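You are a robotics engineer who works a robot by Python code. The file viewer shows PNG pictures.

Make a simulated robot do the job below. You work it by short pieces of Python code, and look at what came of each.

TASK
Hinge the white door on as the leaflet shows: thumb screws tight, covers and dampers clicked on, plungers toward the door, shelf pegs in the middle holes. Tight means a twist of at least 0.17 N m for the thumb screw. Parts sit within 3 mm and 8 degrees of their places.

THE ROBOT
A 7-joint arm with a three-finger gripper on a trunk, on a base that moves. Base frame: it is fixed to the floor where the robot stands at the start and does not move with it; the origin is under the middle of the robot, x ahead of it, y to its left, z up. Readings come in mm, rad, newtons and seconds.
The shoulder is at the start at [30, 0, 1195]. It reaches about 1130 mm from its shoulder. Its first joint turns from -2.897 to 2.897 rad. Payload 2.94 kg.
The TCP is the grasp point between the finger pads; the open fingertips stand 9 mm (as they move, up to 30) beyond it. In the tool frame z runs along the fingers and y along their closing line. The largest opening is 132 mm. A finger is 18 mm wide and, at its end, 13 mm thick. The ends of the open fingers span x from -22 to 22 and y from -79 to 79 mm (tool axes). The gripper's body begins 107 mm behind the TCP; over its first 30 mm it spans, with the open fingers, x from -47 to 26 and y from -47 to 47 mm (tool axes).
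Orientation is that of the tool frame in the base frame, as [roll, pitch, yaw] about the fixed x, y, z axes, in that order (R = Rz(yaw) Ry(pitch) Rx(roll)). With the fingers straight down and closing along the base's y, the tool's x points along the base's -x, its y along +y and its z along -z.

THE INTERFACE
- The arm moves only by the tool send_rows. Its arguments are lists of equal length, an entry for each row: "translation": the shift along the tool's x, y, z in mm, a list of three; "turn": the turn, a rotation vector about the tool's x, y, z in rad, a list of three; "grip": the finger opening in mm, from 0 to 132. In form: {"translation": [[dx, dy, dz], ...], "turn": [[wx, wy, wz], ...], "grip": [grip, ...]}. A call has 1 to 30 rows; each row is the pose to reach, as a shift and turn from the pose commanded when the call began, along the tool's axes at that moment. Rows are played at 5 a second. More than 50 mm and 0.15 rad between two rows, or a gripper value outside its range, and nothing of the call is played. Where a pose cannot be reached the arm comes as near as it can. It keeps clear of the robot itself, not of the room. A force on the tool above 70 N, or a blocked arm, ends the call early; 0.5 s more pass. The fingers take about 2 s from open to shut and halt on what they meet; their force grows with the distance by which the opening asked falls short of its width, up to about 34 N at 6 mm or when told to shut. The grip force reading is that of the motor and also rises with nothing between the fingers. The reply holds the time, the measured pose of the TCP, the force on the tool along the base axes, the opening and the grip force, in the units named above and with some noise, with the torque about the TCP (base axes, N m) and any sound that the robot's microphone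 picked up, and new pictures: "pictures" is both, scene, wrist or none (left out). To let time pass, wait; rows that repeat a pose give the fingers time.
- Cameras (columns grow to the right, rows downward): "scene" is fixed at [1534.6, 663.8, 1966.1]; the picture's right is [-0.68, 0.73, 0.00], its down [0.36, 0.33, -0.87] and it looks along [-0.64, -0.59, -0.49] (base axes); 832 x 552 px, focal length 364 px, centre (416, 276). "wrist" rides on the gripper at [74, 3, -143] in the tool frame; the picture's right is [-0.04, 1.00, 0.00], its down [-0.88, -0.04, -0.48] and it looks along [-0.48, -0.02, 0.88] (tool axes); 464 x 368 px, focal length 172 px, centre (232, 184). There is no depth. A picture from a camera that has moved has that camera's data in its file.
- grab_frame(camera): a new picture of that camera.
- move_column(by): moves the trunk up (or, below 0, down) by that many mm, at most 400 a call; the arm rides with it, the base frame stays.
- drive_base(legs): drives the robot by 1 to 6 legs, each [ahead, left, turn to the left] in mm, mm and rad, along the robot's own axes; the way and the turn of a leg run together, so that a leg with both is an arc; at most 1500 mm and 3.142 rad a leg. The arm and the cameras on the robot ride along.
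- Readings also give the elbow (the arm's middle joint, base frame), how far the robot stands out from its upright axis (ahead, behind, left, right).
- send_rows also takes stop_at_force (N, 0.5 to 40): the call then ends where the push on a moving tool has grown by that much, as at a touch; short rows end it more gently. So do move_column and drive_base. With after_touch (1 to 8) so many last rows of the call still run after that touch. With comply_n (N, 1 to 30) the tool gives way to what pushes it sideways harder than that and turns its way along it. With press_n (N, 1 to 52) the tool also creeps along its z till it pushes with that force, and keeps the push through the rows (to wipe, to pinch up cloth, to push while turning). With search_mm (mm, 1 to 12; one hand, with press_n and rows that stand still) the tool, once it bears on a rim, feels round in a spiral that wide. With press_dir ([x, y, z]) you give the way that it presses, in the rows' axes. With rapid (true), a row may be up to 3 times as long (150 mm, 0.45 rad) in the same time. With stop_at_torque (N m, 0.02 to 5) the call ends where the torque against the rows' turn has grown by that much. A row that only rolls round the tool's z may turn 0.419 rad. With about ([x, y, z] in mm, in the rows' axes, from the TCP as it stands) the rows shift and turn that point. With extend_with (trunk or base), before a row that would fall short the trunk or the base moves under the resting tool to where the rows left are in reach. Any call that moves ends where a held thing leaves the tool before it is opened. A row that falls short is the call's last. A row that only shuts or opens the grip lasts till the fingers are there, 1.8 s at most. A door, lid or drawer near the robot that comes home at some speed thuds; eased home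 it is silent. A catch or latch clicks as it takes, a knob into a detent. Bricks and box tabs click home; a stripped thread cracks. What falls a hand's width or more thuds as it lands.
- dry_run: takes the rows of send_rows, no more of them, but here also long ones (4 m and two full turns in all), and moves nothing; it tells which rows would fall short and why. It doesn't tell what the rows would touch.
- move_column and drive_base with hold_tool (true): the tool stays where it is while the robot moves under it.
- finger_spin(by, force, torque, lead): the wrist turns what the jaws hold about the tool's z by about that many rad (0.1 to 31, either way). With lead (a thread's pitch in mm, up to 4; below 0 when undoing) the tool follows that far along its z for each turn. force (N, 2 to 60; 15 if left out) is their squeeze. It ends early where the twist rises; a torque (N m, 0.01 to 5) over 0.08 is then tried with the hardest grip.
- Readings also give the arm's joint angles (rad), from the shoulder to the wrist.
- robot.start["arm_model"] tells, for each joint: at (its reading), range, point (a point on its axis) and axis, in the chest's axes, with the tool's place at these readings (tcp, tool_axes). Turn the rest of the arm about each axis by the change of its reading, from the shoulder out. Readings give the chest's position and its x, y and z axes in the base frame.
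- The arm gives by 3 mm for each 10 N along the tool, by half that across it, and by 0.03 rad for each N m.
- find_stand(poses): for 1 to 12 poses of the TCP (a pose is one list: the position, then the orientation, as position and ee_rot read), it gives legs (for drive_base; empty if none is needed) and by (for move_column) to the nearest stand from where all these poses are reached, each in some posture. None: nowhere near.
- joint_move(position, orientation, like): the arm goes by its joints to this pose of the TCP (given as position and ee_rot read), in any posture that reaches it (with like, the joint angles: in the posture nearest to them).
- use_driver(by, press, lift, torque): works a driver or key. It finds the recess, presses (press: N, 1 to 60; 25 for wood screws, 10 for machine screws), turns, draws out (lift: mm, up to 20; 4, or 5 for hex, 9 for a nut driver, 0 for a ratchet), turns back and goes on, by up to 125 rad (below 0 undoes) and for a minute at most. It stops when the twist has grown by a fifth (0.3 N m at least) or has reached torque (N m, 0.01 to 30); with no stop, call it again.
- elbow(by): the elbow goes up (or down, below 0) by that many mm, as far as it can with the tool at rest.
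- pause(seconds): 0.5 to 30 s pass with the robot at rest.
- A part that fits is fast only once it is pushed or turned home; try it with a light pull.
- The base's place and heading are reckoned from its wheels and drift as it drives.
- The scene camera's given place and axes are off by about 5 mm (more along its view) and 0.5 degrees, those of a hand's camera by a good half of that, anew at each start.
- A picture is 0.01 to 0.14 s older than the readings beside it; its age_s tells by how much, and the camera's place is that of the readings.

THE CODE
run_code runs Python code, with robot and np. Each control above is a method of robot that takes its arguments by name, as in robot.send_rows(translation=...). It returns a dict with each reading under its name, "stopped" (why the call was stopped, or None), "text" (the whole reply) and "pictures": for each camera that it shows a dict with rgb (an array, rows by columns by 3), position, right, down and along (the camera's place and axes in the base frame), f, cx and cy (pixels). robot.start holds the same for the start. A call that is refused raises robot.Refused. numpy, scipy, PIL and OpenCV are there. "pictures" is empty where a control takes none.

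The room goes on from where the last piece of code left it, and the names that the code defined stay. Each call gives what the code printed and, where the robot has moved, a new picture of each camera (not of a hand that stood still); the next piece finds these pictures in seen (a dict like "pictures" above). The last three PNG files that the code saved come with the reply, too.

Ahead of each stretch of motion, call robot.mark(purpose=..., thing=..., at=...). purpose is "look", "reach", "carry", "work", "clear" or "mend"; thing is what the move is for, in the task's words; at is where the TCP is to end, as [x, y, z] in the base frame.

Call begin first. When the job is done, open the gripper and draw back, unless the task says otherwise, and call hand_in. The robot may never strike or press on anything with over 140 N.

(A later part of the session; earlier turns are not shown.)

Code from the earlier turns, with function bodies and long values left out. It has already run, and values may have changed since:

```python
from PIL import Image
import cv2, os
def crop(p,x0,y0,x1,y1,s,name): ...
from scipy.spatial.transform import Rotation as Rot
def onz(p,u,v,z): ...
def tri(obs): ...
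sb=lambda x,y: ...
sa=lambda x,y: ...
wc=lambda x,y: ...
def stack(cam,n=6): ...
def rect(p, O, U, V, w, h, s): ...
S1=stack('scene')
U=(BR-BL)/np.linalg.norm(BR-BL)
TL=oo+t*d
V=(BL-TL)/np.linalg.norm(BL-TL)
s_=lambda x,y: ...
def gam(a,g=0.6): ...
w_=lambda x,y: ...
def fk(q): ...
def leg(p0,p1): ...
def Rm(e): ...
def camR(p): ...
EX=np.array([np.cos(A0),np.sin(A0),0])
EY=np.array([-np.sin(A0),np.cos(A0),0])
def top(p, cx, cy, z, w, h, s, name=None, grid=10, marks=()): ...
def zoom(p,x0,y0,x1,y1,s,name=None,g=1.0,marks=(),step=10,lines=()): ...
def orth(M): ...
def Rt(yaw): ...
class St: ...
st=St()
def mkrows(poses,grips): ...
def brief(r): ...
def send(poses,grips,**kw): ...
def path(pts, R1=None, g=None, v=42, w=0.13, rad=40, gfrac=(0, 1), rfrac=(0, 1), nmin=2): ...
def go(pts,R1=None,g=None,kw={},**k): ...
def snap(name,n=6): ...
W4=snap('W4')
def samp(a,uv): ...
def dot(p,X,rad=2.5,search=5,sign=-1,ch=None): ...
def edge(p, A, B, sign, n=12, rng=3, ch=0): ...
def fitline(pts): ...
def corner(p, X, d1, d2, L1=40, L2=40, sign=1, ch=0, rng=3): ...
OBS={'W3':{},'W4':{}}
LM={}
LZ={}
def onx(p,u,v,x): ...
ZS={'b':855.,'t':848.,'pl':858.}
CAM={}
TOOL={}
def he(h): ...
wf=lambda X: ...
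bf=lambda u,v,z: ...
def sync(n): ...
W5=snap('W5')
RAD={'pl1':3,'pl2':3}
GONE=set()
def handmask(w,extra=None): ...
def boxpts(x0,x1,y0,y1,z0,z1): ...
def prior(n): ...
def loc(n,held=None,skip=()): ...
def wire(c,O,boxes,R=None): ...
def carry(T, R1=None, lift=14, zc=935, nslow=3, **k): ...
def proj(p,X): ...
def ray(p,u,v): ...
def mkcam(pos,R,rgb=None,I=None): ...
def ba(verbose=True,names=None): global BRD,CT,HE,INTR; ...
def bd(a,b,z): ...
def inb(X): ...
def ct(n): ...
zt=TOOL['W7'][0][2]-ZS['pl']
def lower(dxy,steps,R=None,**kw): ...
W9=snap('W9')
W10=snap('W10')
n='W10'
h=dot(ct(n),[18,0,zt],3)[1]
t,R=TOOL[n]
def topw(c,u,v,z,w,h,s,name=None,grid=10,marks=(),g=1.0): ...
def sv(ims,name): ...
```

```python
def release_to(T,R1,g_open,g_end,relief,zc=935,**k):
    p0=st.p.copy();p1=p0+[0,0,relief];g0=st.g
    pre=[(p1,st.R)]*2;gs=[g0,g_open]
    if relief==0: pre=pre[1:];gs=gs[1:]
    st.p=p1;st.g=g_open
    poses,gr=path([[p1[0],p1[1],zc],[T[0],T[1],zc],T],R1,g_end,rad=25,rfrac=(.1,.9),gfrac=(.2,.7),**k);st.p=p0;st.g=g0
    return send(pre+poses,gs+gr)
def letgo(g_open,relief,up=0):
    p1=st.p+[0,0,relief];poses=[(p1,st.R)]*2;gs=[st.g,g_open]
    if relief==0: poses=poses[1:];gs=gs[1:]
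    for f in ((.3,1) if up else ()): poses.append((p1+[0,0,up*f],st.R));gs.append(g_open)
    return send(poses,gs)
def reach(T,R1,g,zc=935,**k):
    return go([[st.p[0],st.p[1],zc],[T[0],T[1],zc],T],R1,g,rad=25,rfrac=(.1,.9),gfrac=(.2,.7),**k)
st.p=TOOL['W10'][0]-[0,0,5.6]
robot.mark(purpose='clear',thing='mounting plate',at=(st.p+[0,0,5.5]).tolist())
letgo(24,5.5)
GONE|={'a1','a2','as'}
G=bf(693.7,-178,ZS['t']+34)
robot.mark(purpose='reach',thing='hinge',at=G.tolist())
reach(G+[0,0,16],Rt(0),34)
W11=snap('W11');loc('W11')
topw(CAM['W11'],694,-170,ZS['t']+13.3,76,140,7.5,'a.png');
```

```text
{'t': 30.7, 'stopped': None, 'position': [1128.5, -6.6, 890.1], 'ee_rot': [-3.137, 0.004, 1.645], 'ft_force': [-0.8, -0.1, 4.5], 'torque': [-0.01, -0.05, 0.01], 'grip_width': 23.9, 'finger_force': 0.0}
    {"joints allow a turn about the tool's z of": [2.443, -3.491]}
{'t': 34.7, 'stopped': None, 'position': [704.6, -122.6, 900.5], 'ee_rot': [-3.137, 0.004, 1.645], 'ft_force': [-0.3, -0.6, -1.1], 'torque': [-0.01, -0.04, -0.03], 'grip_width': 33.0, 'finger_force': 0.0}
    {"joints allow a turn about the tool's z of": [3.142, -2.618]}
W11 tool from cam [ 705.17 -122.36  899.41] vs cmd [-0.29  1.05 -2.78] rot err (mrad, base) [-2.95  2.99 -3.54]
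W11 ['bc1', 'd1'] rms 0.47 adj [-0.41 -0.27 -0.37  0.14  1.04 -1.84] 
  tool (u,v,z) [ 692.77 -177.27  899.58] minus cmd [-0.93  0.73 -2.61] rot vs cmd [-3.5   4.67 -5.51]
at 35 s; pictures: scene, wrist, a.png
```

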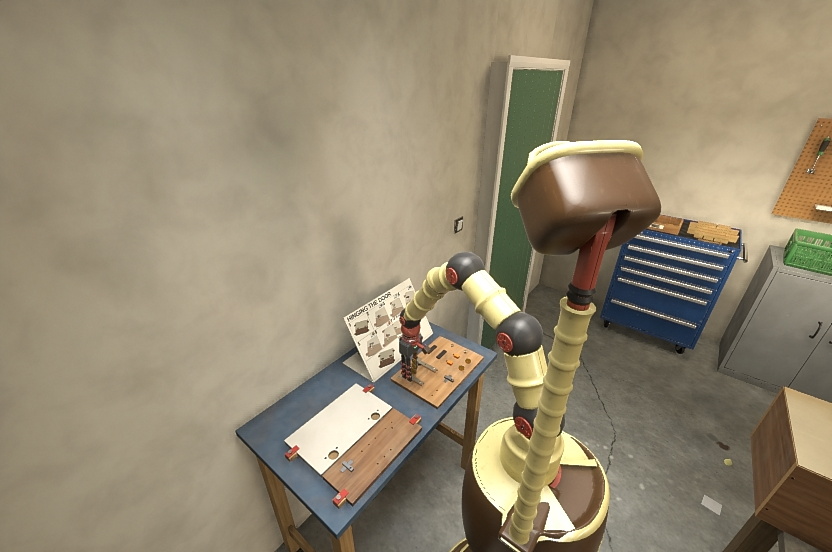

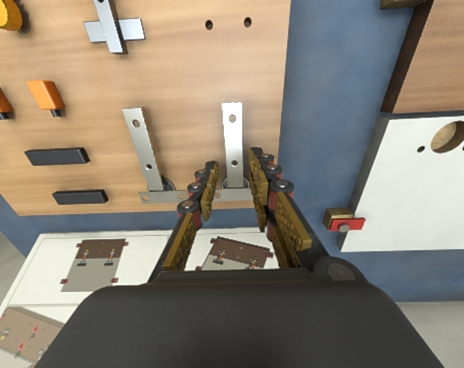

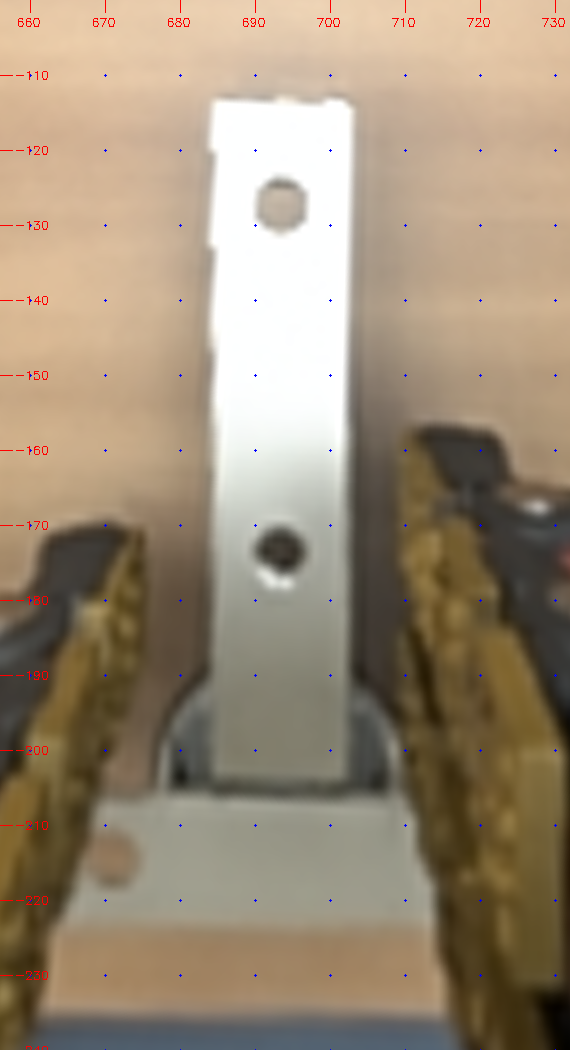

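```python
c=CAM['W11']
def addlm(k,n,uv,z,rad=2.5,sign=-1):
    c=CAM[n];X=onz(c,*uv,ZS[z]);uv,Y,cc=dot(c,X,rad,search=3,sign=sign);LM[k]=Y;LZ[k]=z;RAD[k]=rad;OBS[n][k]=uv;print(k,wf(Y),round(cc))
addlm('th1','W11',(209,24.5),'t',3);addlm('th2','W11',(248,22),'t',3)
OBS['W11']['pl2']=dot(c,LM['pl2'],3)[0] if proj(c,LM['pl2'])[1]>8 else None
if OBS['W11']['pl2'] is None: del OBS['W11']['pl2']
print(corner(c,LM['t1'],EX,EY),proj(c,LM['t1']))
OBS['W11']['t1']=corner(c,LM['t1'],EX,EY)[0]
ba()
c=CAM['W11'];print(wf(TOOL['W11'][0]),wf(LM['th1']),wf(LM['th2']),wf(LM['pl1']))
sv([topw(CAM[n],694,-170,ZS['t']+13.3,76,140,6.5) for n in('W11','W4','W5')],'a.png')
Image.fromarray(rect(c,TL+150*V-10*U+[-12,-4,0],U,V,450,170,3.5)).save('c.png')
zoom(W11,50,230,140,300,14,'b.png');
```

```text
th1 [677.45 -54.14 852.19] 59
th2 [709.9  -54.1  852.19] 58
(array([ 18.64, 215.97]), np.float64(0.12), np.float64(0.0)) [ 19.67 216.27]
HE [ 0.54 -0.58  0.83  6.78 -4.85  3.33] INTR [171.98   0.01] BRD [1028.33  -15.2    75.27] {'b': 854.88, 't': 852.51, 'pl': 863.54} cost 74.5
W3 rms 0.10 adj [ 0.3  -0.7   0.64 -0.87 -0.24  0.38] []
W4 rms 0.13 adj [-0.18  0.27  0.09  0.44 -0.65 -0.74] []
W5 rms 0.13 adj [ 0.58 -0.12 -0.02 -0.43 -0.2   1.23] []
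W6 rms 0.14 adj [-0.21 -0.23 -0.43 -0.72  0.6   0.4 ] []
W7 rms 0.12 adj [ 0.24  0.91  0.63  0.07 -0.16  0.16] []
W8 rms 0.11 adj [-0.12  0.33 -0.22  0.1   0.3  -0.91] []
W9 rms 0.12 adj [-0.35 -0.16 -0.02  0.19  0.3  -0.33] []
W10 rms 0.11 adj [-0.32  0.11  0.01  0.33 -0.09  0.54] []
W11 rms 0.22 adj [ 0.05 -0.43 -0.67  0.32  0.76 -0.82] [('bc1', [-0.5, 0.3])]
[ 693.22 -177.46  899.28] [677.85 -54.45 852.51] [710.21 -54.39 852.51] [694.08 -36.94 863.54]
at 35 s; pictures: a.png, c.png, b.png
```

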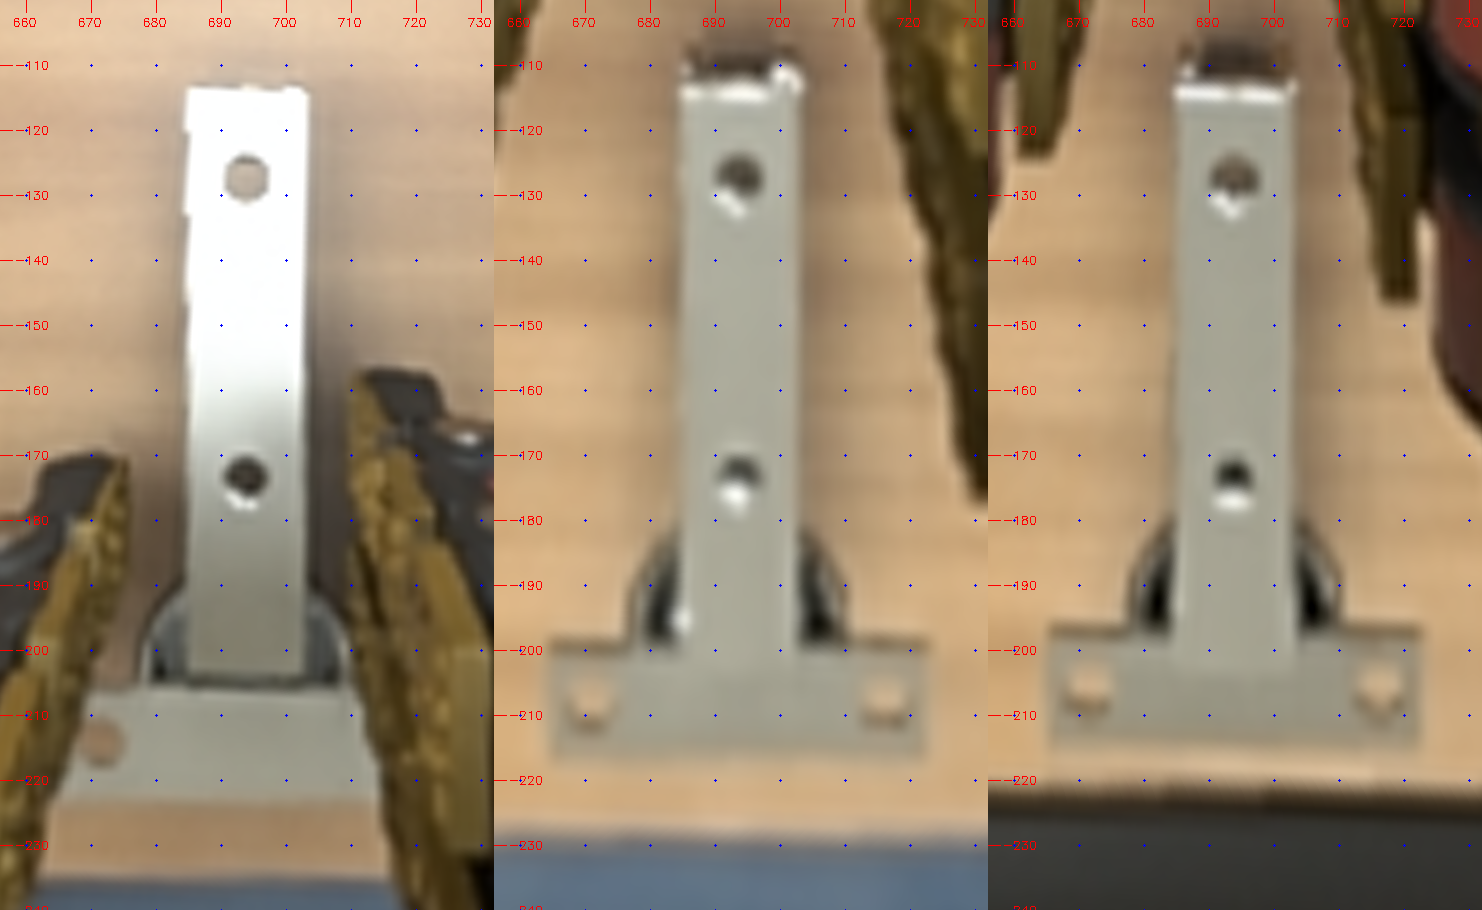

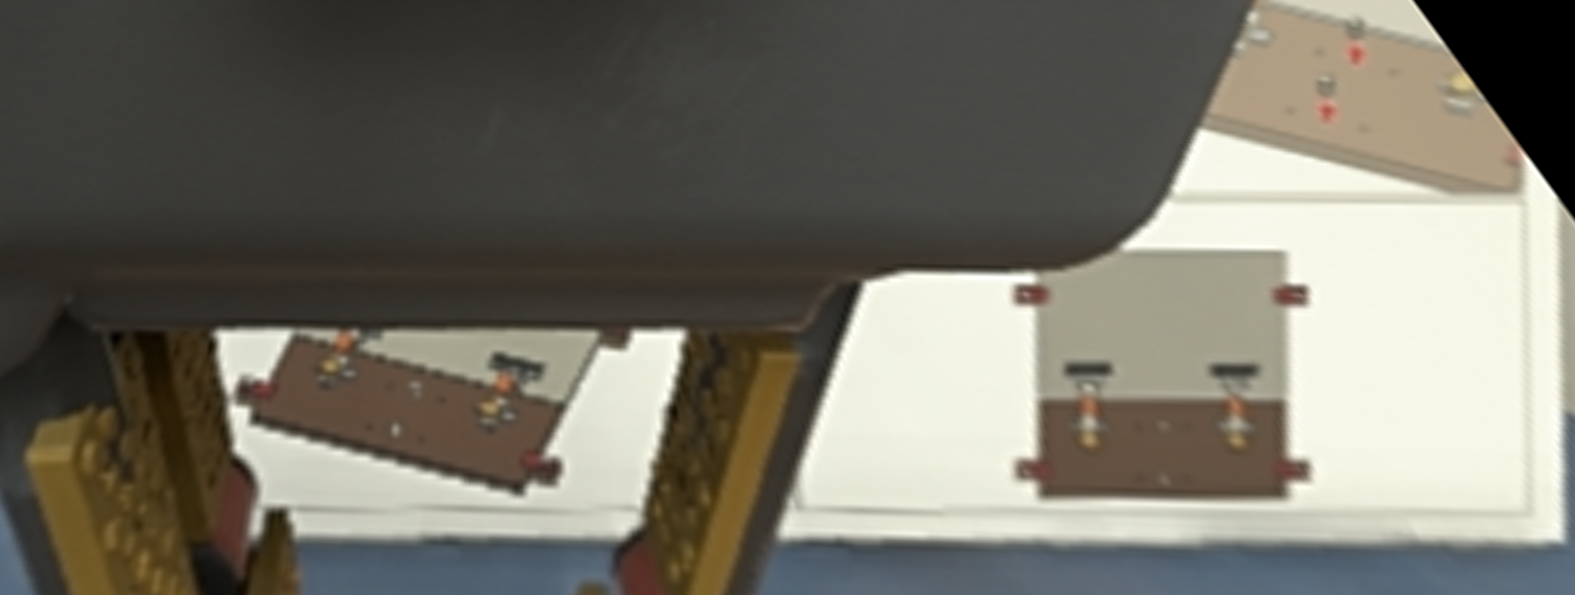

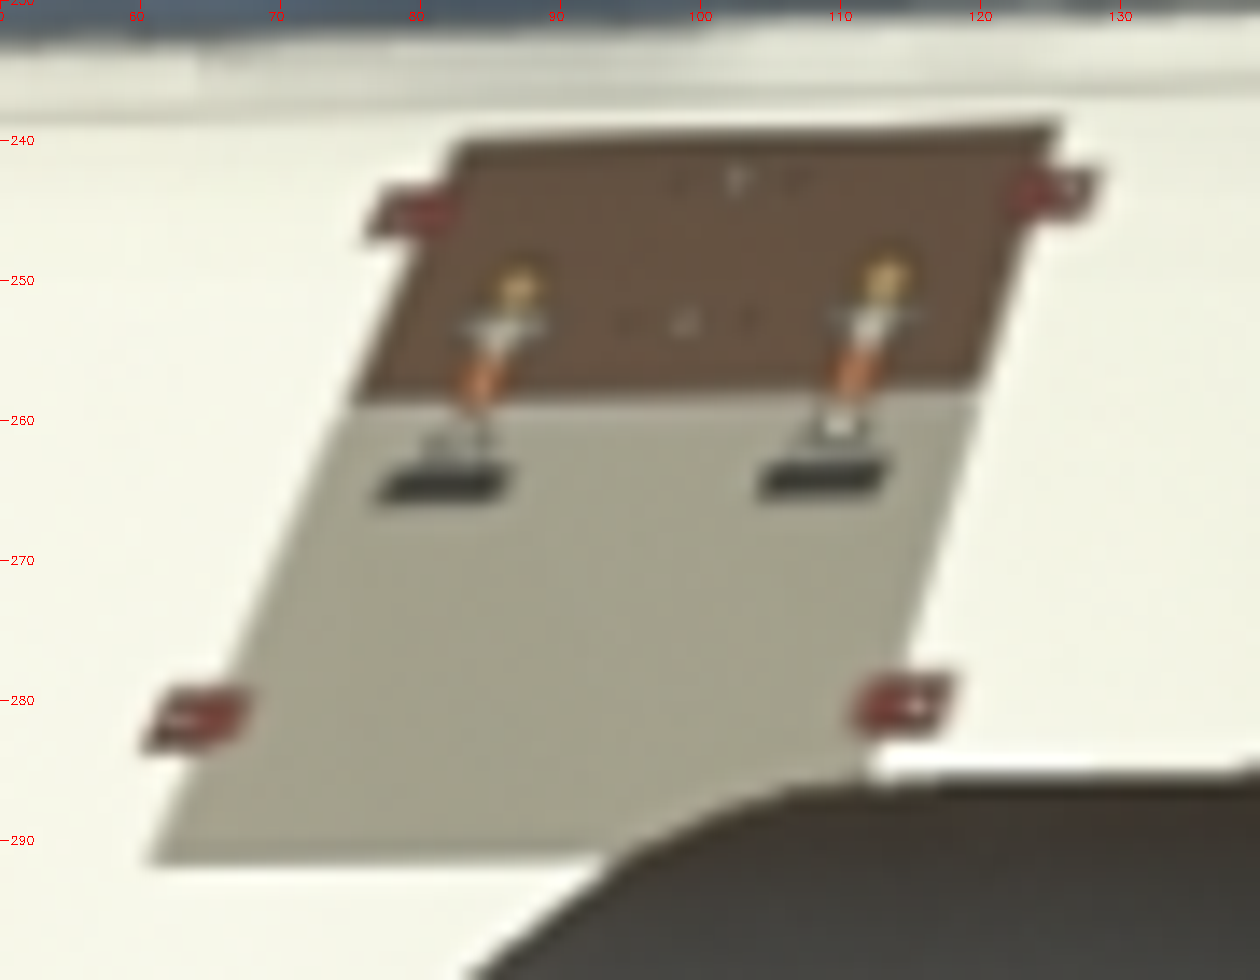

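```python
RW=Rot.from_rotvec(np.array([1.67,0.05,-2.6])/1000).as_matrix()@Rt(0)
st.p=TOOL['W11'][0].copy()
G=bf(693.7,-177.5,887.2)
def grab(G,R,g_pre,g=0,n=3):
    p0=st.p.copy();fs={2:(.6,1),3:(.35,.8,1),4:(.25,.6,.88,1)}[n]
    poses=[(np.r_[G[:2] if i else (p0[:2]+2*G[:2])/3,p0[2]+(G[2]-p0[2])*f],R) for i,f in enumerate(fs)]
    return send(poses+[(G,R)]*2,[g_pre]*n+[g,g])
grab(G,RW,34)
W12=snap('W12');loc('W12',boxpts(-58,66,-32,32,20,48))
topw(CAM['W12'],694,-170,ZS['t']+12.8,76,140,7.5,'a.png');
```

```text
{'t': 37.3, 'stopped': None, 'position': [706.3, -123.2, 887.8], 'ee_rot': [-3.137, 0.002, 1.645], 'ft_force': [-0.3, -0.4, -0.3], 'torque': [-0.01, 0.0, -0.02], 'grip_width': 17.8, 'finger_force': 34.0}
    {'mean force': [-0.08, 0.07, 0.25], "joints allow a turn about the tool's z of": [3.142, -2.618]}
W12 tool from cam [ 705.26 -122.28  888.02] vs cmd [-0.17  0.63  0.82] rot err (mrad, base) [-3.4   2.11 -1.42]
W12 ['bc1', 'd1', 'th1', 'th2'] rms 0.34 adj [-0.45 -0.02 -0.1   0.35  0.68 -0.82] 
  tool (u,v,z) [ 693.62 -177.35  887.81] minus cmd [-0.08  0.15  0.61] rot vs cmd [-3.35  3.92 -2.13]
at 37 s; pictures: scene, wrist, a.png
```

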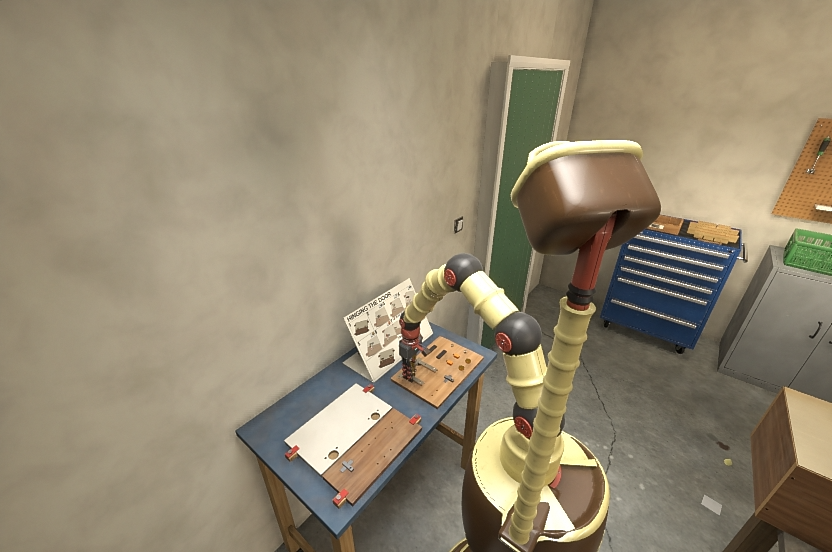

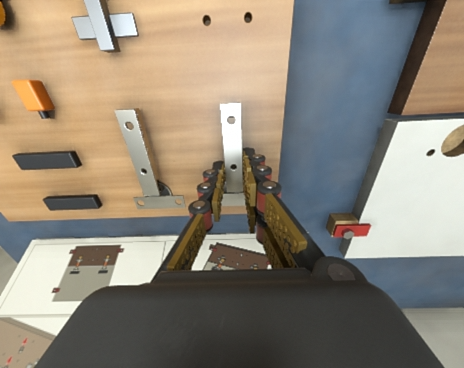

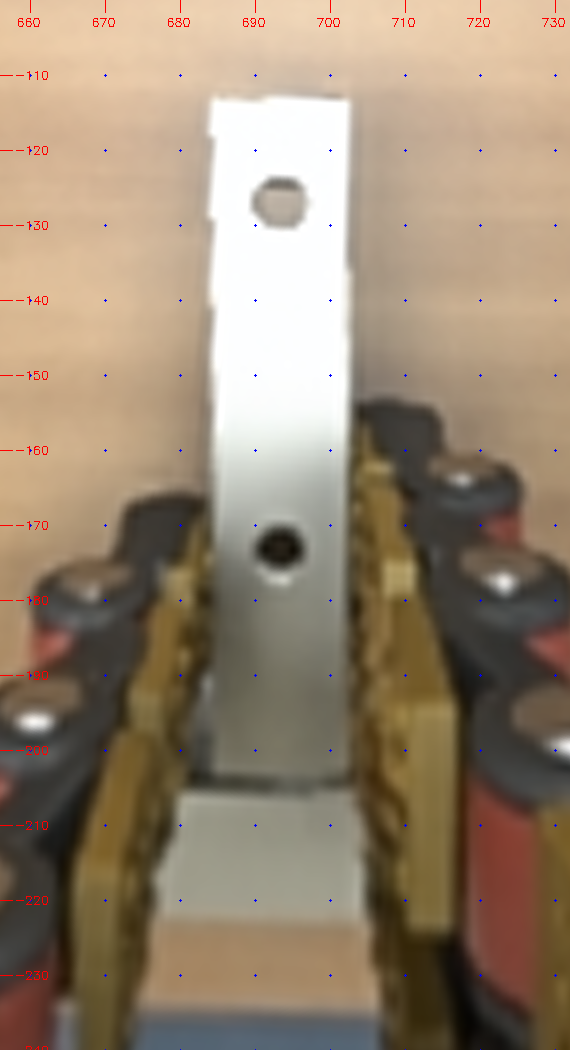

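```python
zh=TOOL['W12'][0][2]-(ZS['t']+12.8)
def hinge_in(n,zh):
    t,R=TOOL[n];c=ct(n);h=dot(c,[50.3,0,zh],3.3)[1];d=dot(c,[4.3,0,zh],3)[1]
    print(n,'in tool',h,d,'\n  on board',inb(t+R@h),inb(t+R@d),'tool',inb(t))
hinge_in('W12',zh)
robot.mark(purpose='carry',thing='hinge',at=bd(100.3,-32.3,35.3).tolist())
carry(bd(100.3,-32.3,35.3+19),lift=16,zc=940)
HB=boxpts(-58,66,-32,32,20,48)
W13=snap('W13');loc('W13',HB);hinge_in('W13',zh)
zoom(W13,170,90,300,230,8,'b.png',.8,marks=[proj(CAM['W13'],LM[k]) for k in LM]);
```

```text
W12 in tool [51.33 -0.4  22.5 ] [ 4.46 -0.07 22.5 ] 
  on board [-330.57  -31.66   10.37] [-330.33  -78.54   10.43] tool [-330.18  -82.97   32.94]
{'t': 41.9, 'stopped': None, 'position': [1131.1, -40.6, 910.1], 'ee_rot': [3.141, -0.003, 1.643], 'ft_force': [-0.1, -0.6, -0.7], 'torque': [0.01, 0.02, 0.01], 'grip_width': 17.8, 'finger_force': 33.7}
    {"joints allow a turn about the tool's z of": [2.443, -3.491]}
W13 tool from cam [1130.88  -40.85  910.85] vs cmd [ 0.11 -0.98  1.67] rot err (mrad, base) [ 1.73  2.19 -2.25]
W13 ['b1', 'b2', 'bs', 'p1', 'p2', 'p3', 'q1', 'q2', 'q3', 'bc1', 'bc2', 'd1'] rms 0.14 adj [0.12 0.26 0.19 0.35 0.73 0.26] 
  tool (u,v,z) [1124.52 -128.48  910.66] minus cmd [ 0.29 -0.63  1.48] rot vs cmd [ 1.9   1.61 -2.46]
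W13 in tool [51.1  -0.14 22.5 ] [ 4.81  0.03 22.5 ] 
  on board [100.54  18.26  33.47] [100.61 -28.03  33.3 ] tool [100.59 -32.92  55.78]
at 42 s; pictures: scene, wrist, b.png
```

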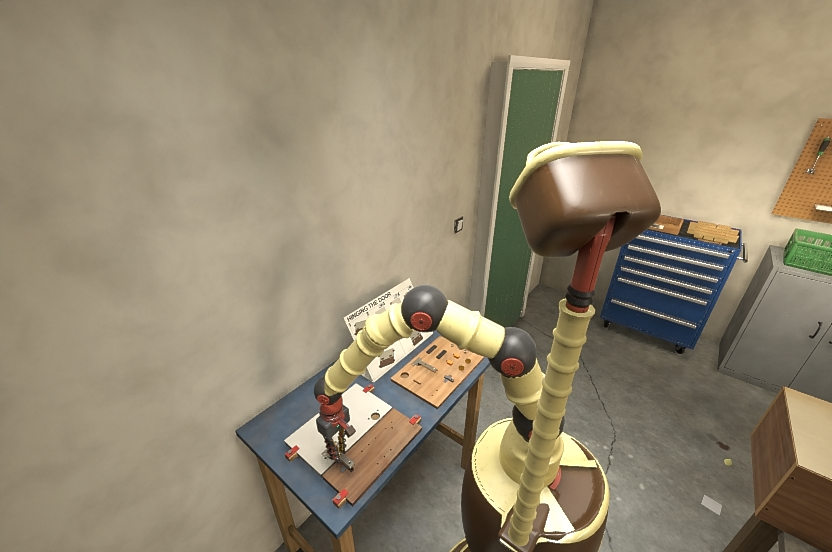

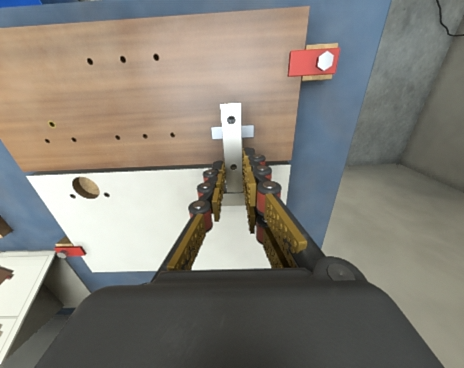

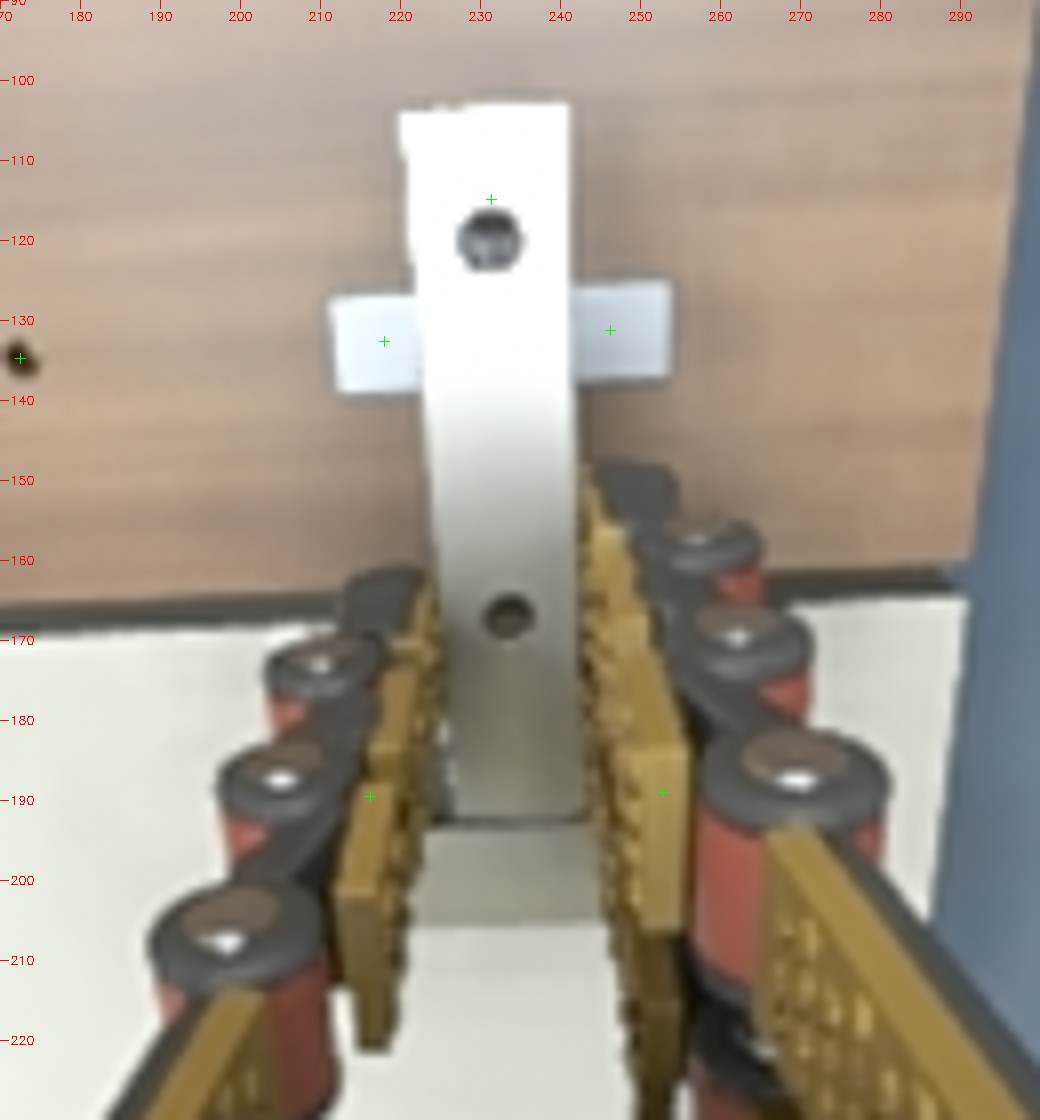

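```python
st.p=TOOL['W13'][0].copy()
r=lower(-0.55*EX+0.25*EY,[3,3,2.5,2,2,2,2,2,1.5,1.5,1.5,1.5,1.5],stop_at_force=6)
W14=snap('W14');loc('W14',HB);hinge_in('W14',zh)
zoom(W14,170,90,300,230,8,'b.png',.8,marks=[proj(CAM['W14'],LM[k]) for k in LM]);
```

```text
{'t': 44.9, 'stopped': "stopped in row 12: the force on the tool changed by as much as was asked; the commanded pose now lies on the row's line, as far along as the tool got", 'position': [1132.0, -40.0, 889.8], 'ee_rot': [-3.141, -0.003, 1.643], 'ft_force': [0.4, 0.9, 0.0], 'torque': [-0.03, 0.02, 0.02], 'grip_width': 17.8, 'finger_force': 34.5}
    {"joints allow a turn about the tool's z of": [2.443, -3.491], 'stopped in row 12': "the force on the tool changed by as much as was asked; the commanded pose now lies on the row's line, as far along as the tool got"}
W14 tool from cam [1131.4   -41.98  891.26] vs cmd [-0.6  -1.98  1.46] rot err (mrad, base) [ 0.11  2.76 -0.89]
W14 ['b1', 'b2', 'bs', 'p1', 'p2', 'p3', 'q1', 'q2', 'q3', 'bc1', 'bc2', 'd1'] rms 0.15 adj [-0.58  0.55 -0.06  0.48  0.25 -0.06] 
  tool (u,v,z) [1124.53 -128.46  890.47] minus cmd [-0.91 -0.37  0.67] rot vs cmd [ 1.17  2.01 -2.1 ]
W14 in tool [50.93 -0.72 22.5 ] [ 4.31 -0.14 22.5 ] 
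  on board [99.94 18.1  13.25] [100.43 -28.52  13.11] tool [100.6 -32.9  35.6]
at 45 s; pictures: scene, wrist, b.png
```

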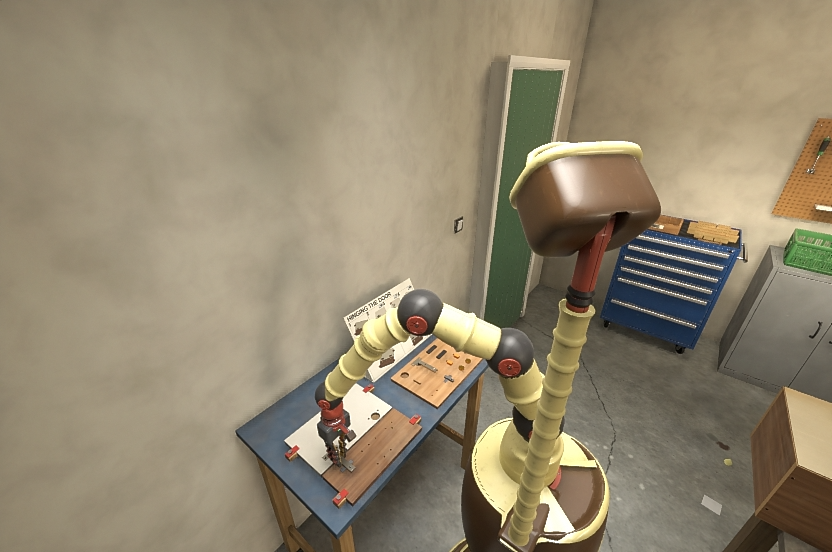

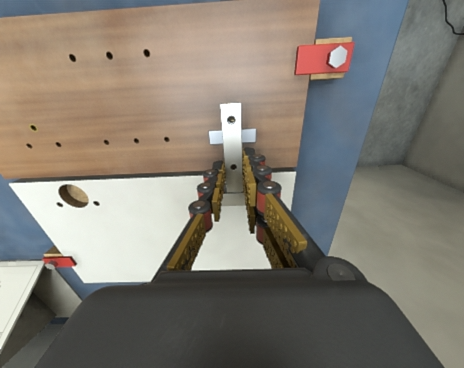

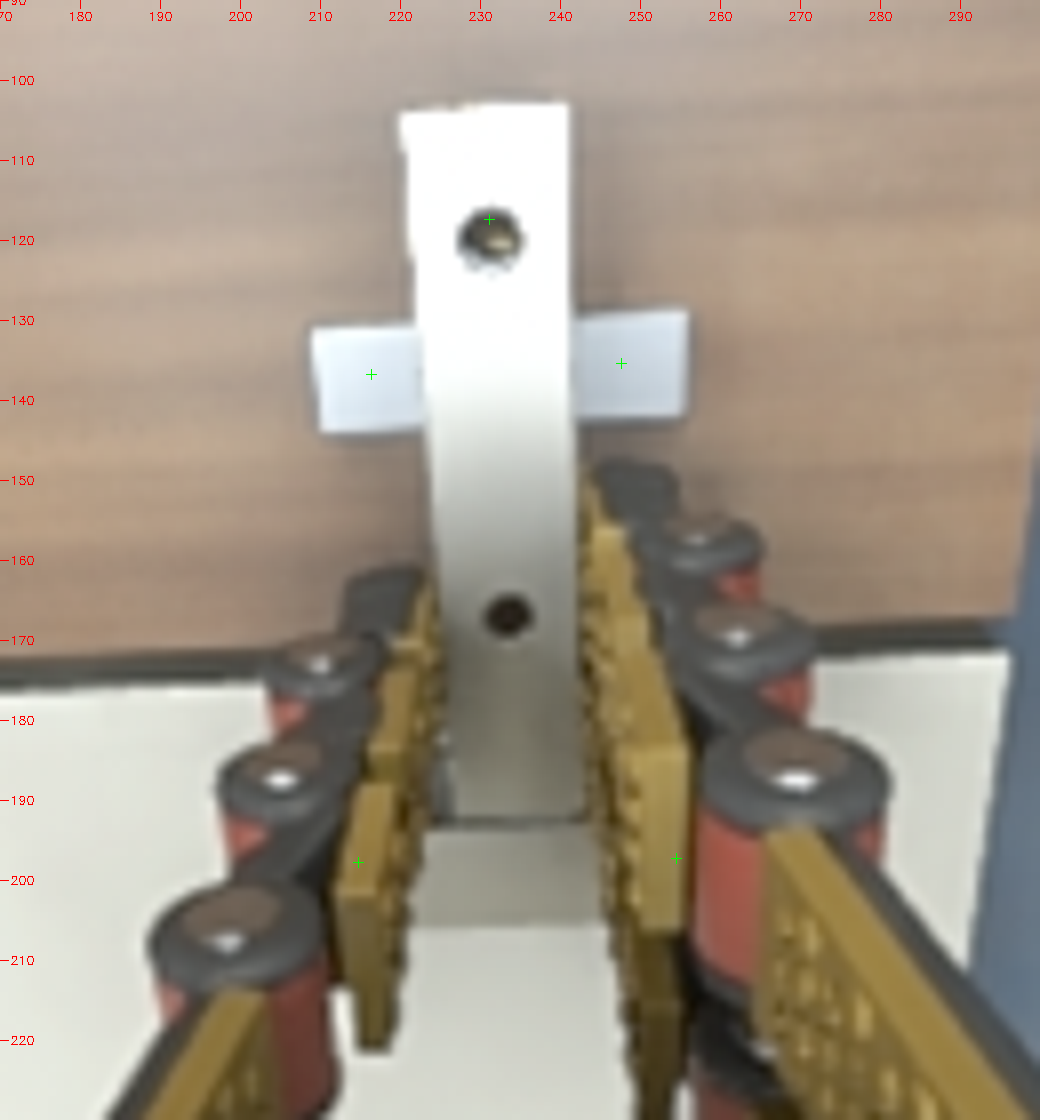

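```python
robot.mark(purpose='work',thing='hinge (press home)',at=st.p.tolist())
r=send([(st.p,st.R)]*4,[0]*4,press_n=14)
W15=snap('W15');loc('W15',HB);hinge_in('W15',zh);ba(False)
sv([topw(CAM[n],497,-188,ZS['t']+8,90,110,5.5) for n in('W12','W4','W5')],'a.png')
zoom(W12,0,70,120,220,8,'b.png',.7);
```

```text
{'t': 45.8, 'stopped': None, 'position': [1132.0, -39.8, 889.6], 'ee_rot': [3.141, -0.001, 1.643], 'ft_force': [-2.8, 3.6, 15.8], 'torque': [-0.06, 0.09, -0.01], 'grip_width': 17.8, 'finger_force': 33.7}
    {'mean force': [-1.07, 2.3, 12.03], "joints allow a turn about the tool's z of": [2.443, -3.491]}
W15 tool from cam [1131.95  -40.33  889.5 ] vs cmd [-0.05 -0.53 -0.1 ] rot err (mrad, base) [-3.06  1.91 -0.47]
W15 ['b1', 'b2', 'bs', 'p1', 'p2', 'p3', 'q1', 'q2', 'q3', 'bc1', 'bc2', 'd1'] rms 0.16 adj [-0.88 -0.12  0.74  0.42  0.91  0.38] 
  tool (u,v,z) [1124.52 -128.2   890.29] minus cmd [-0.93 -0.32  0.69] rot vs cmd [-1.43  1.58 -1.45]
W15 in tool [50.84 -0.31 22.5 ] [ 4.33 -0.13 22.5 ] 
  on board [100.32  18.2   12.93] [100.43 -28.31  12.92] tool [100.59 -32.65  35.41]
HE [ 0.47 -0.41  0.73  7.61 -4.15  3.65] INTR [172.05   0.01] BRD [1028.46  -15.25   75.14] {'b': 854.78, 't': 852.69, 'pl': 863.77} cost 109.4
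at 46 s; pictures: scene, wrist, a.png, b.png
```

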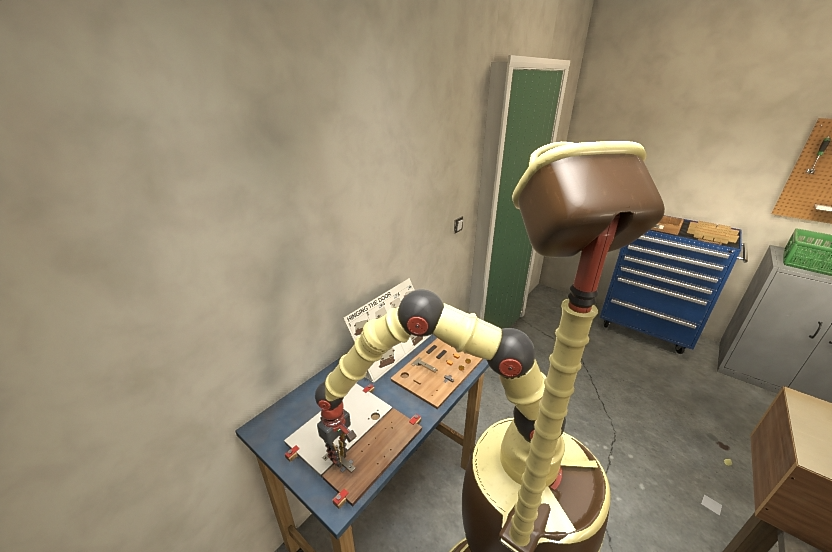

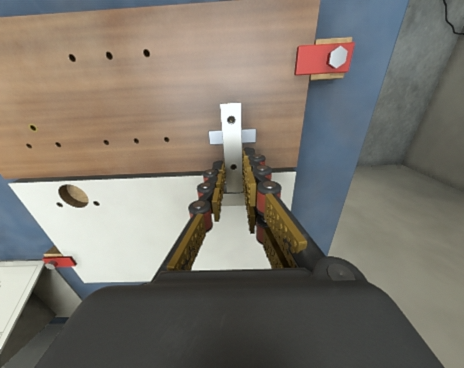

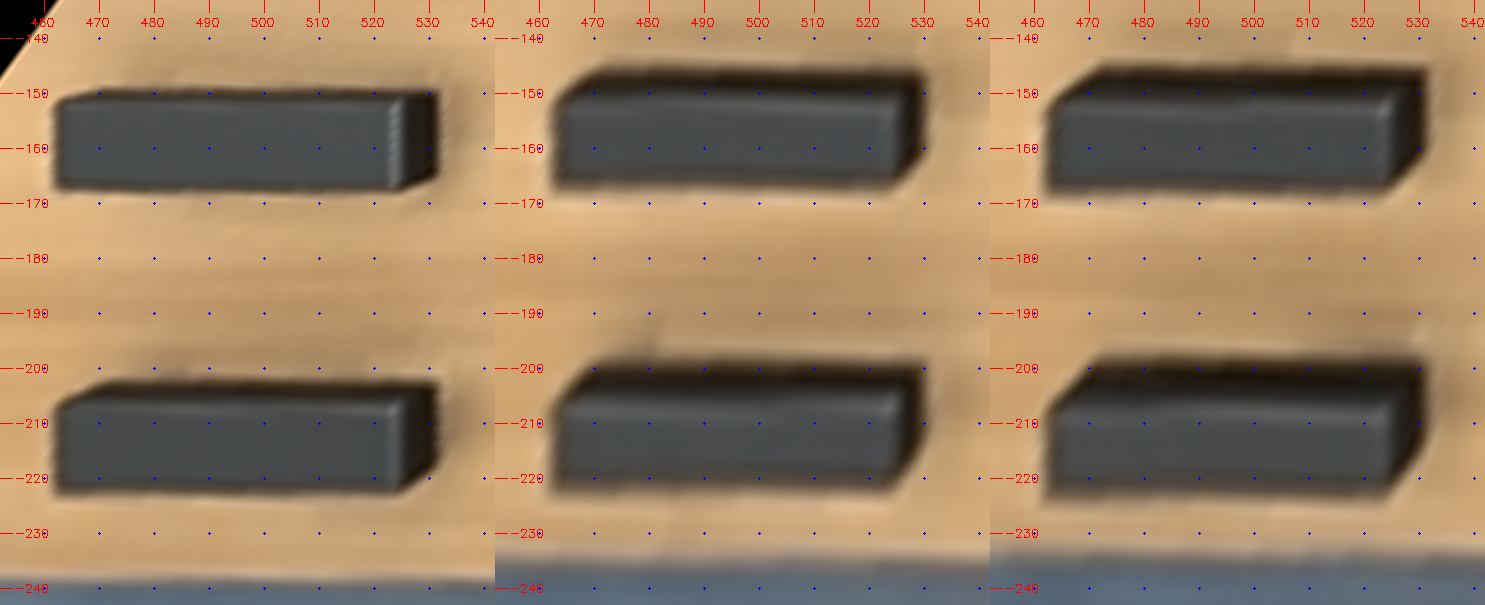

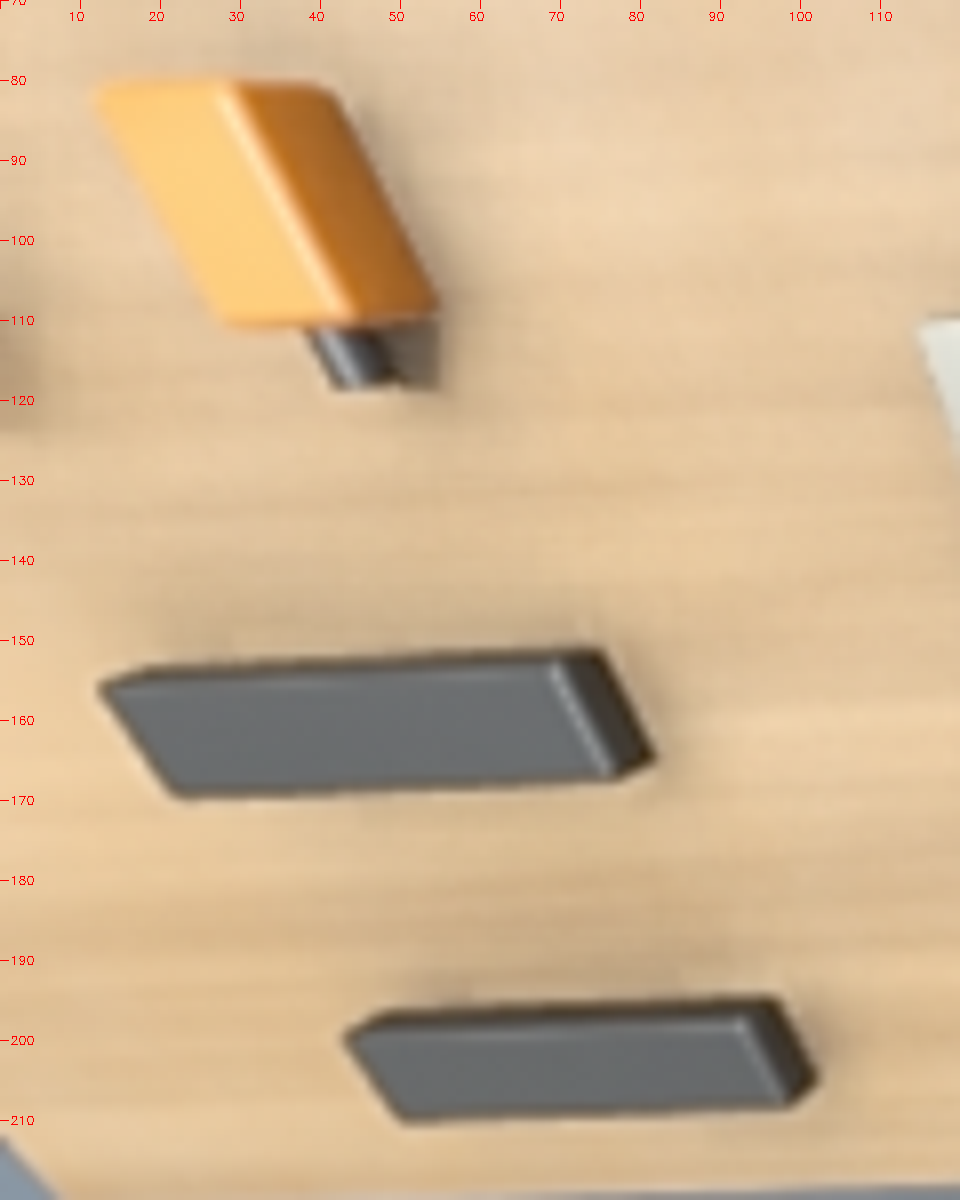

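```python
st.p=TOOL['W15'][0]-[0,0,6.5]
robot.mark(purpose='clear',thing='hinge',at=(st.p+[0,0,6.5]).tolist())
letgo(30,6.5)
G=bf(493.7,-159,ZS['t']+29)
robot.mark(purpose='reach',thing='cover',at=G.tolist())
reach(G+[0,0,14],RW,76)
W16=snap('W16');loc('W16')
topw(CAM['W16'],494,-170,ZS['t']+8,130,110,9,'a.png')
zoom(W16,170,130,300,210,10,'b.png',.8);
```

```text
{'t': 46.8, 'stopped': None, 'position': [1130.3, -42.3, 891.3], 'ee_rot': [-3.141, -0.001, 1.643], 'ft_force': [1.0, 0.4, 0.4], 'torque': [-0.01, -0.03, 0.01], 'grip_width': 29.5, 'finger_force': 0.1}
    {"joints allow a turn about the tool's z of": [2.443, -3.491]}
{'t': 51.6, 'stopped': None, 'position': [502.9, -118.5, 895.5], 'ee_rot': [-3.141, -0.001, 1.643], 'ft_force': [-0.2, -0.3, 0.1], 'torque': [0.02, -0.01, -0.02], 'grip_width': 75.6, 'finger_force': 0.1}
    {"joints allow a turn about the tool's z of": [3.491, -2.269]}
W16 tool from cam [ 503.84 -118.25  895.71] vs cmd [-0.74  1.8   0.02] rot err (mrad, base) [-0.43  1.31  0.95]
W16 ['t4', 'pl2', 'th1'] rms 0.59 adj [ 0.65  1.03  0.17 -0.82  1.6  -2.25] 
  tool (u,v,z) [ 493.34 -156.26  895.77] minus cmd [-0.36  2.74  0.08] rot vs cmd [-1.39  2.57 -3.37]
at 52 s; pictures: scene, wrist, a.png, b.png
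```

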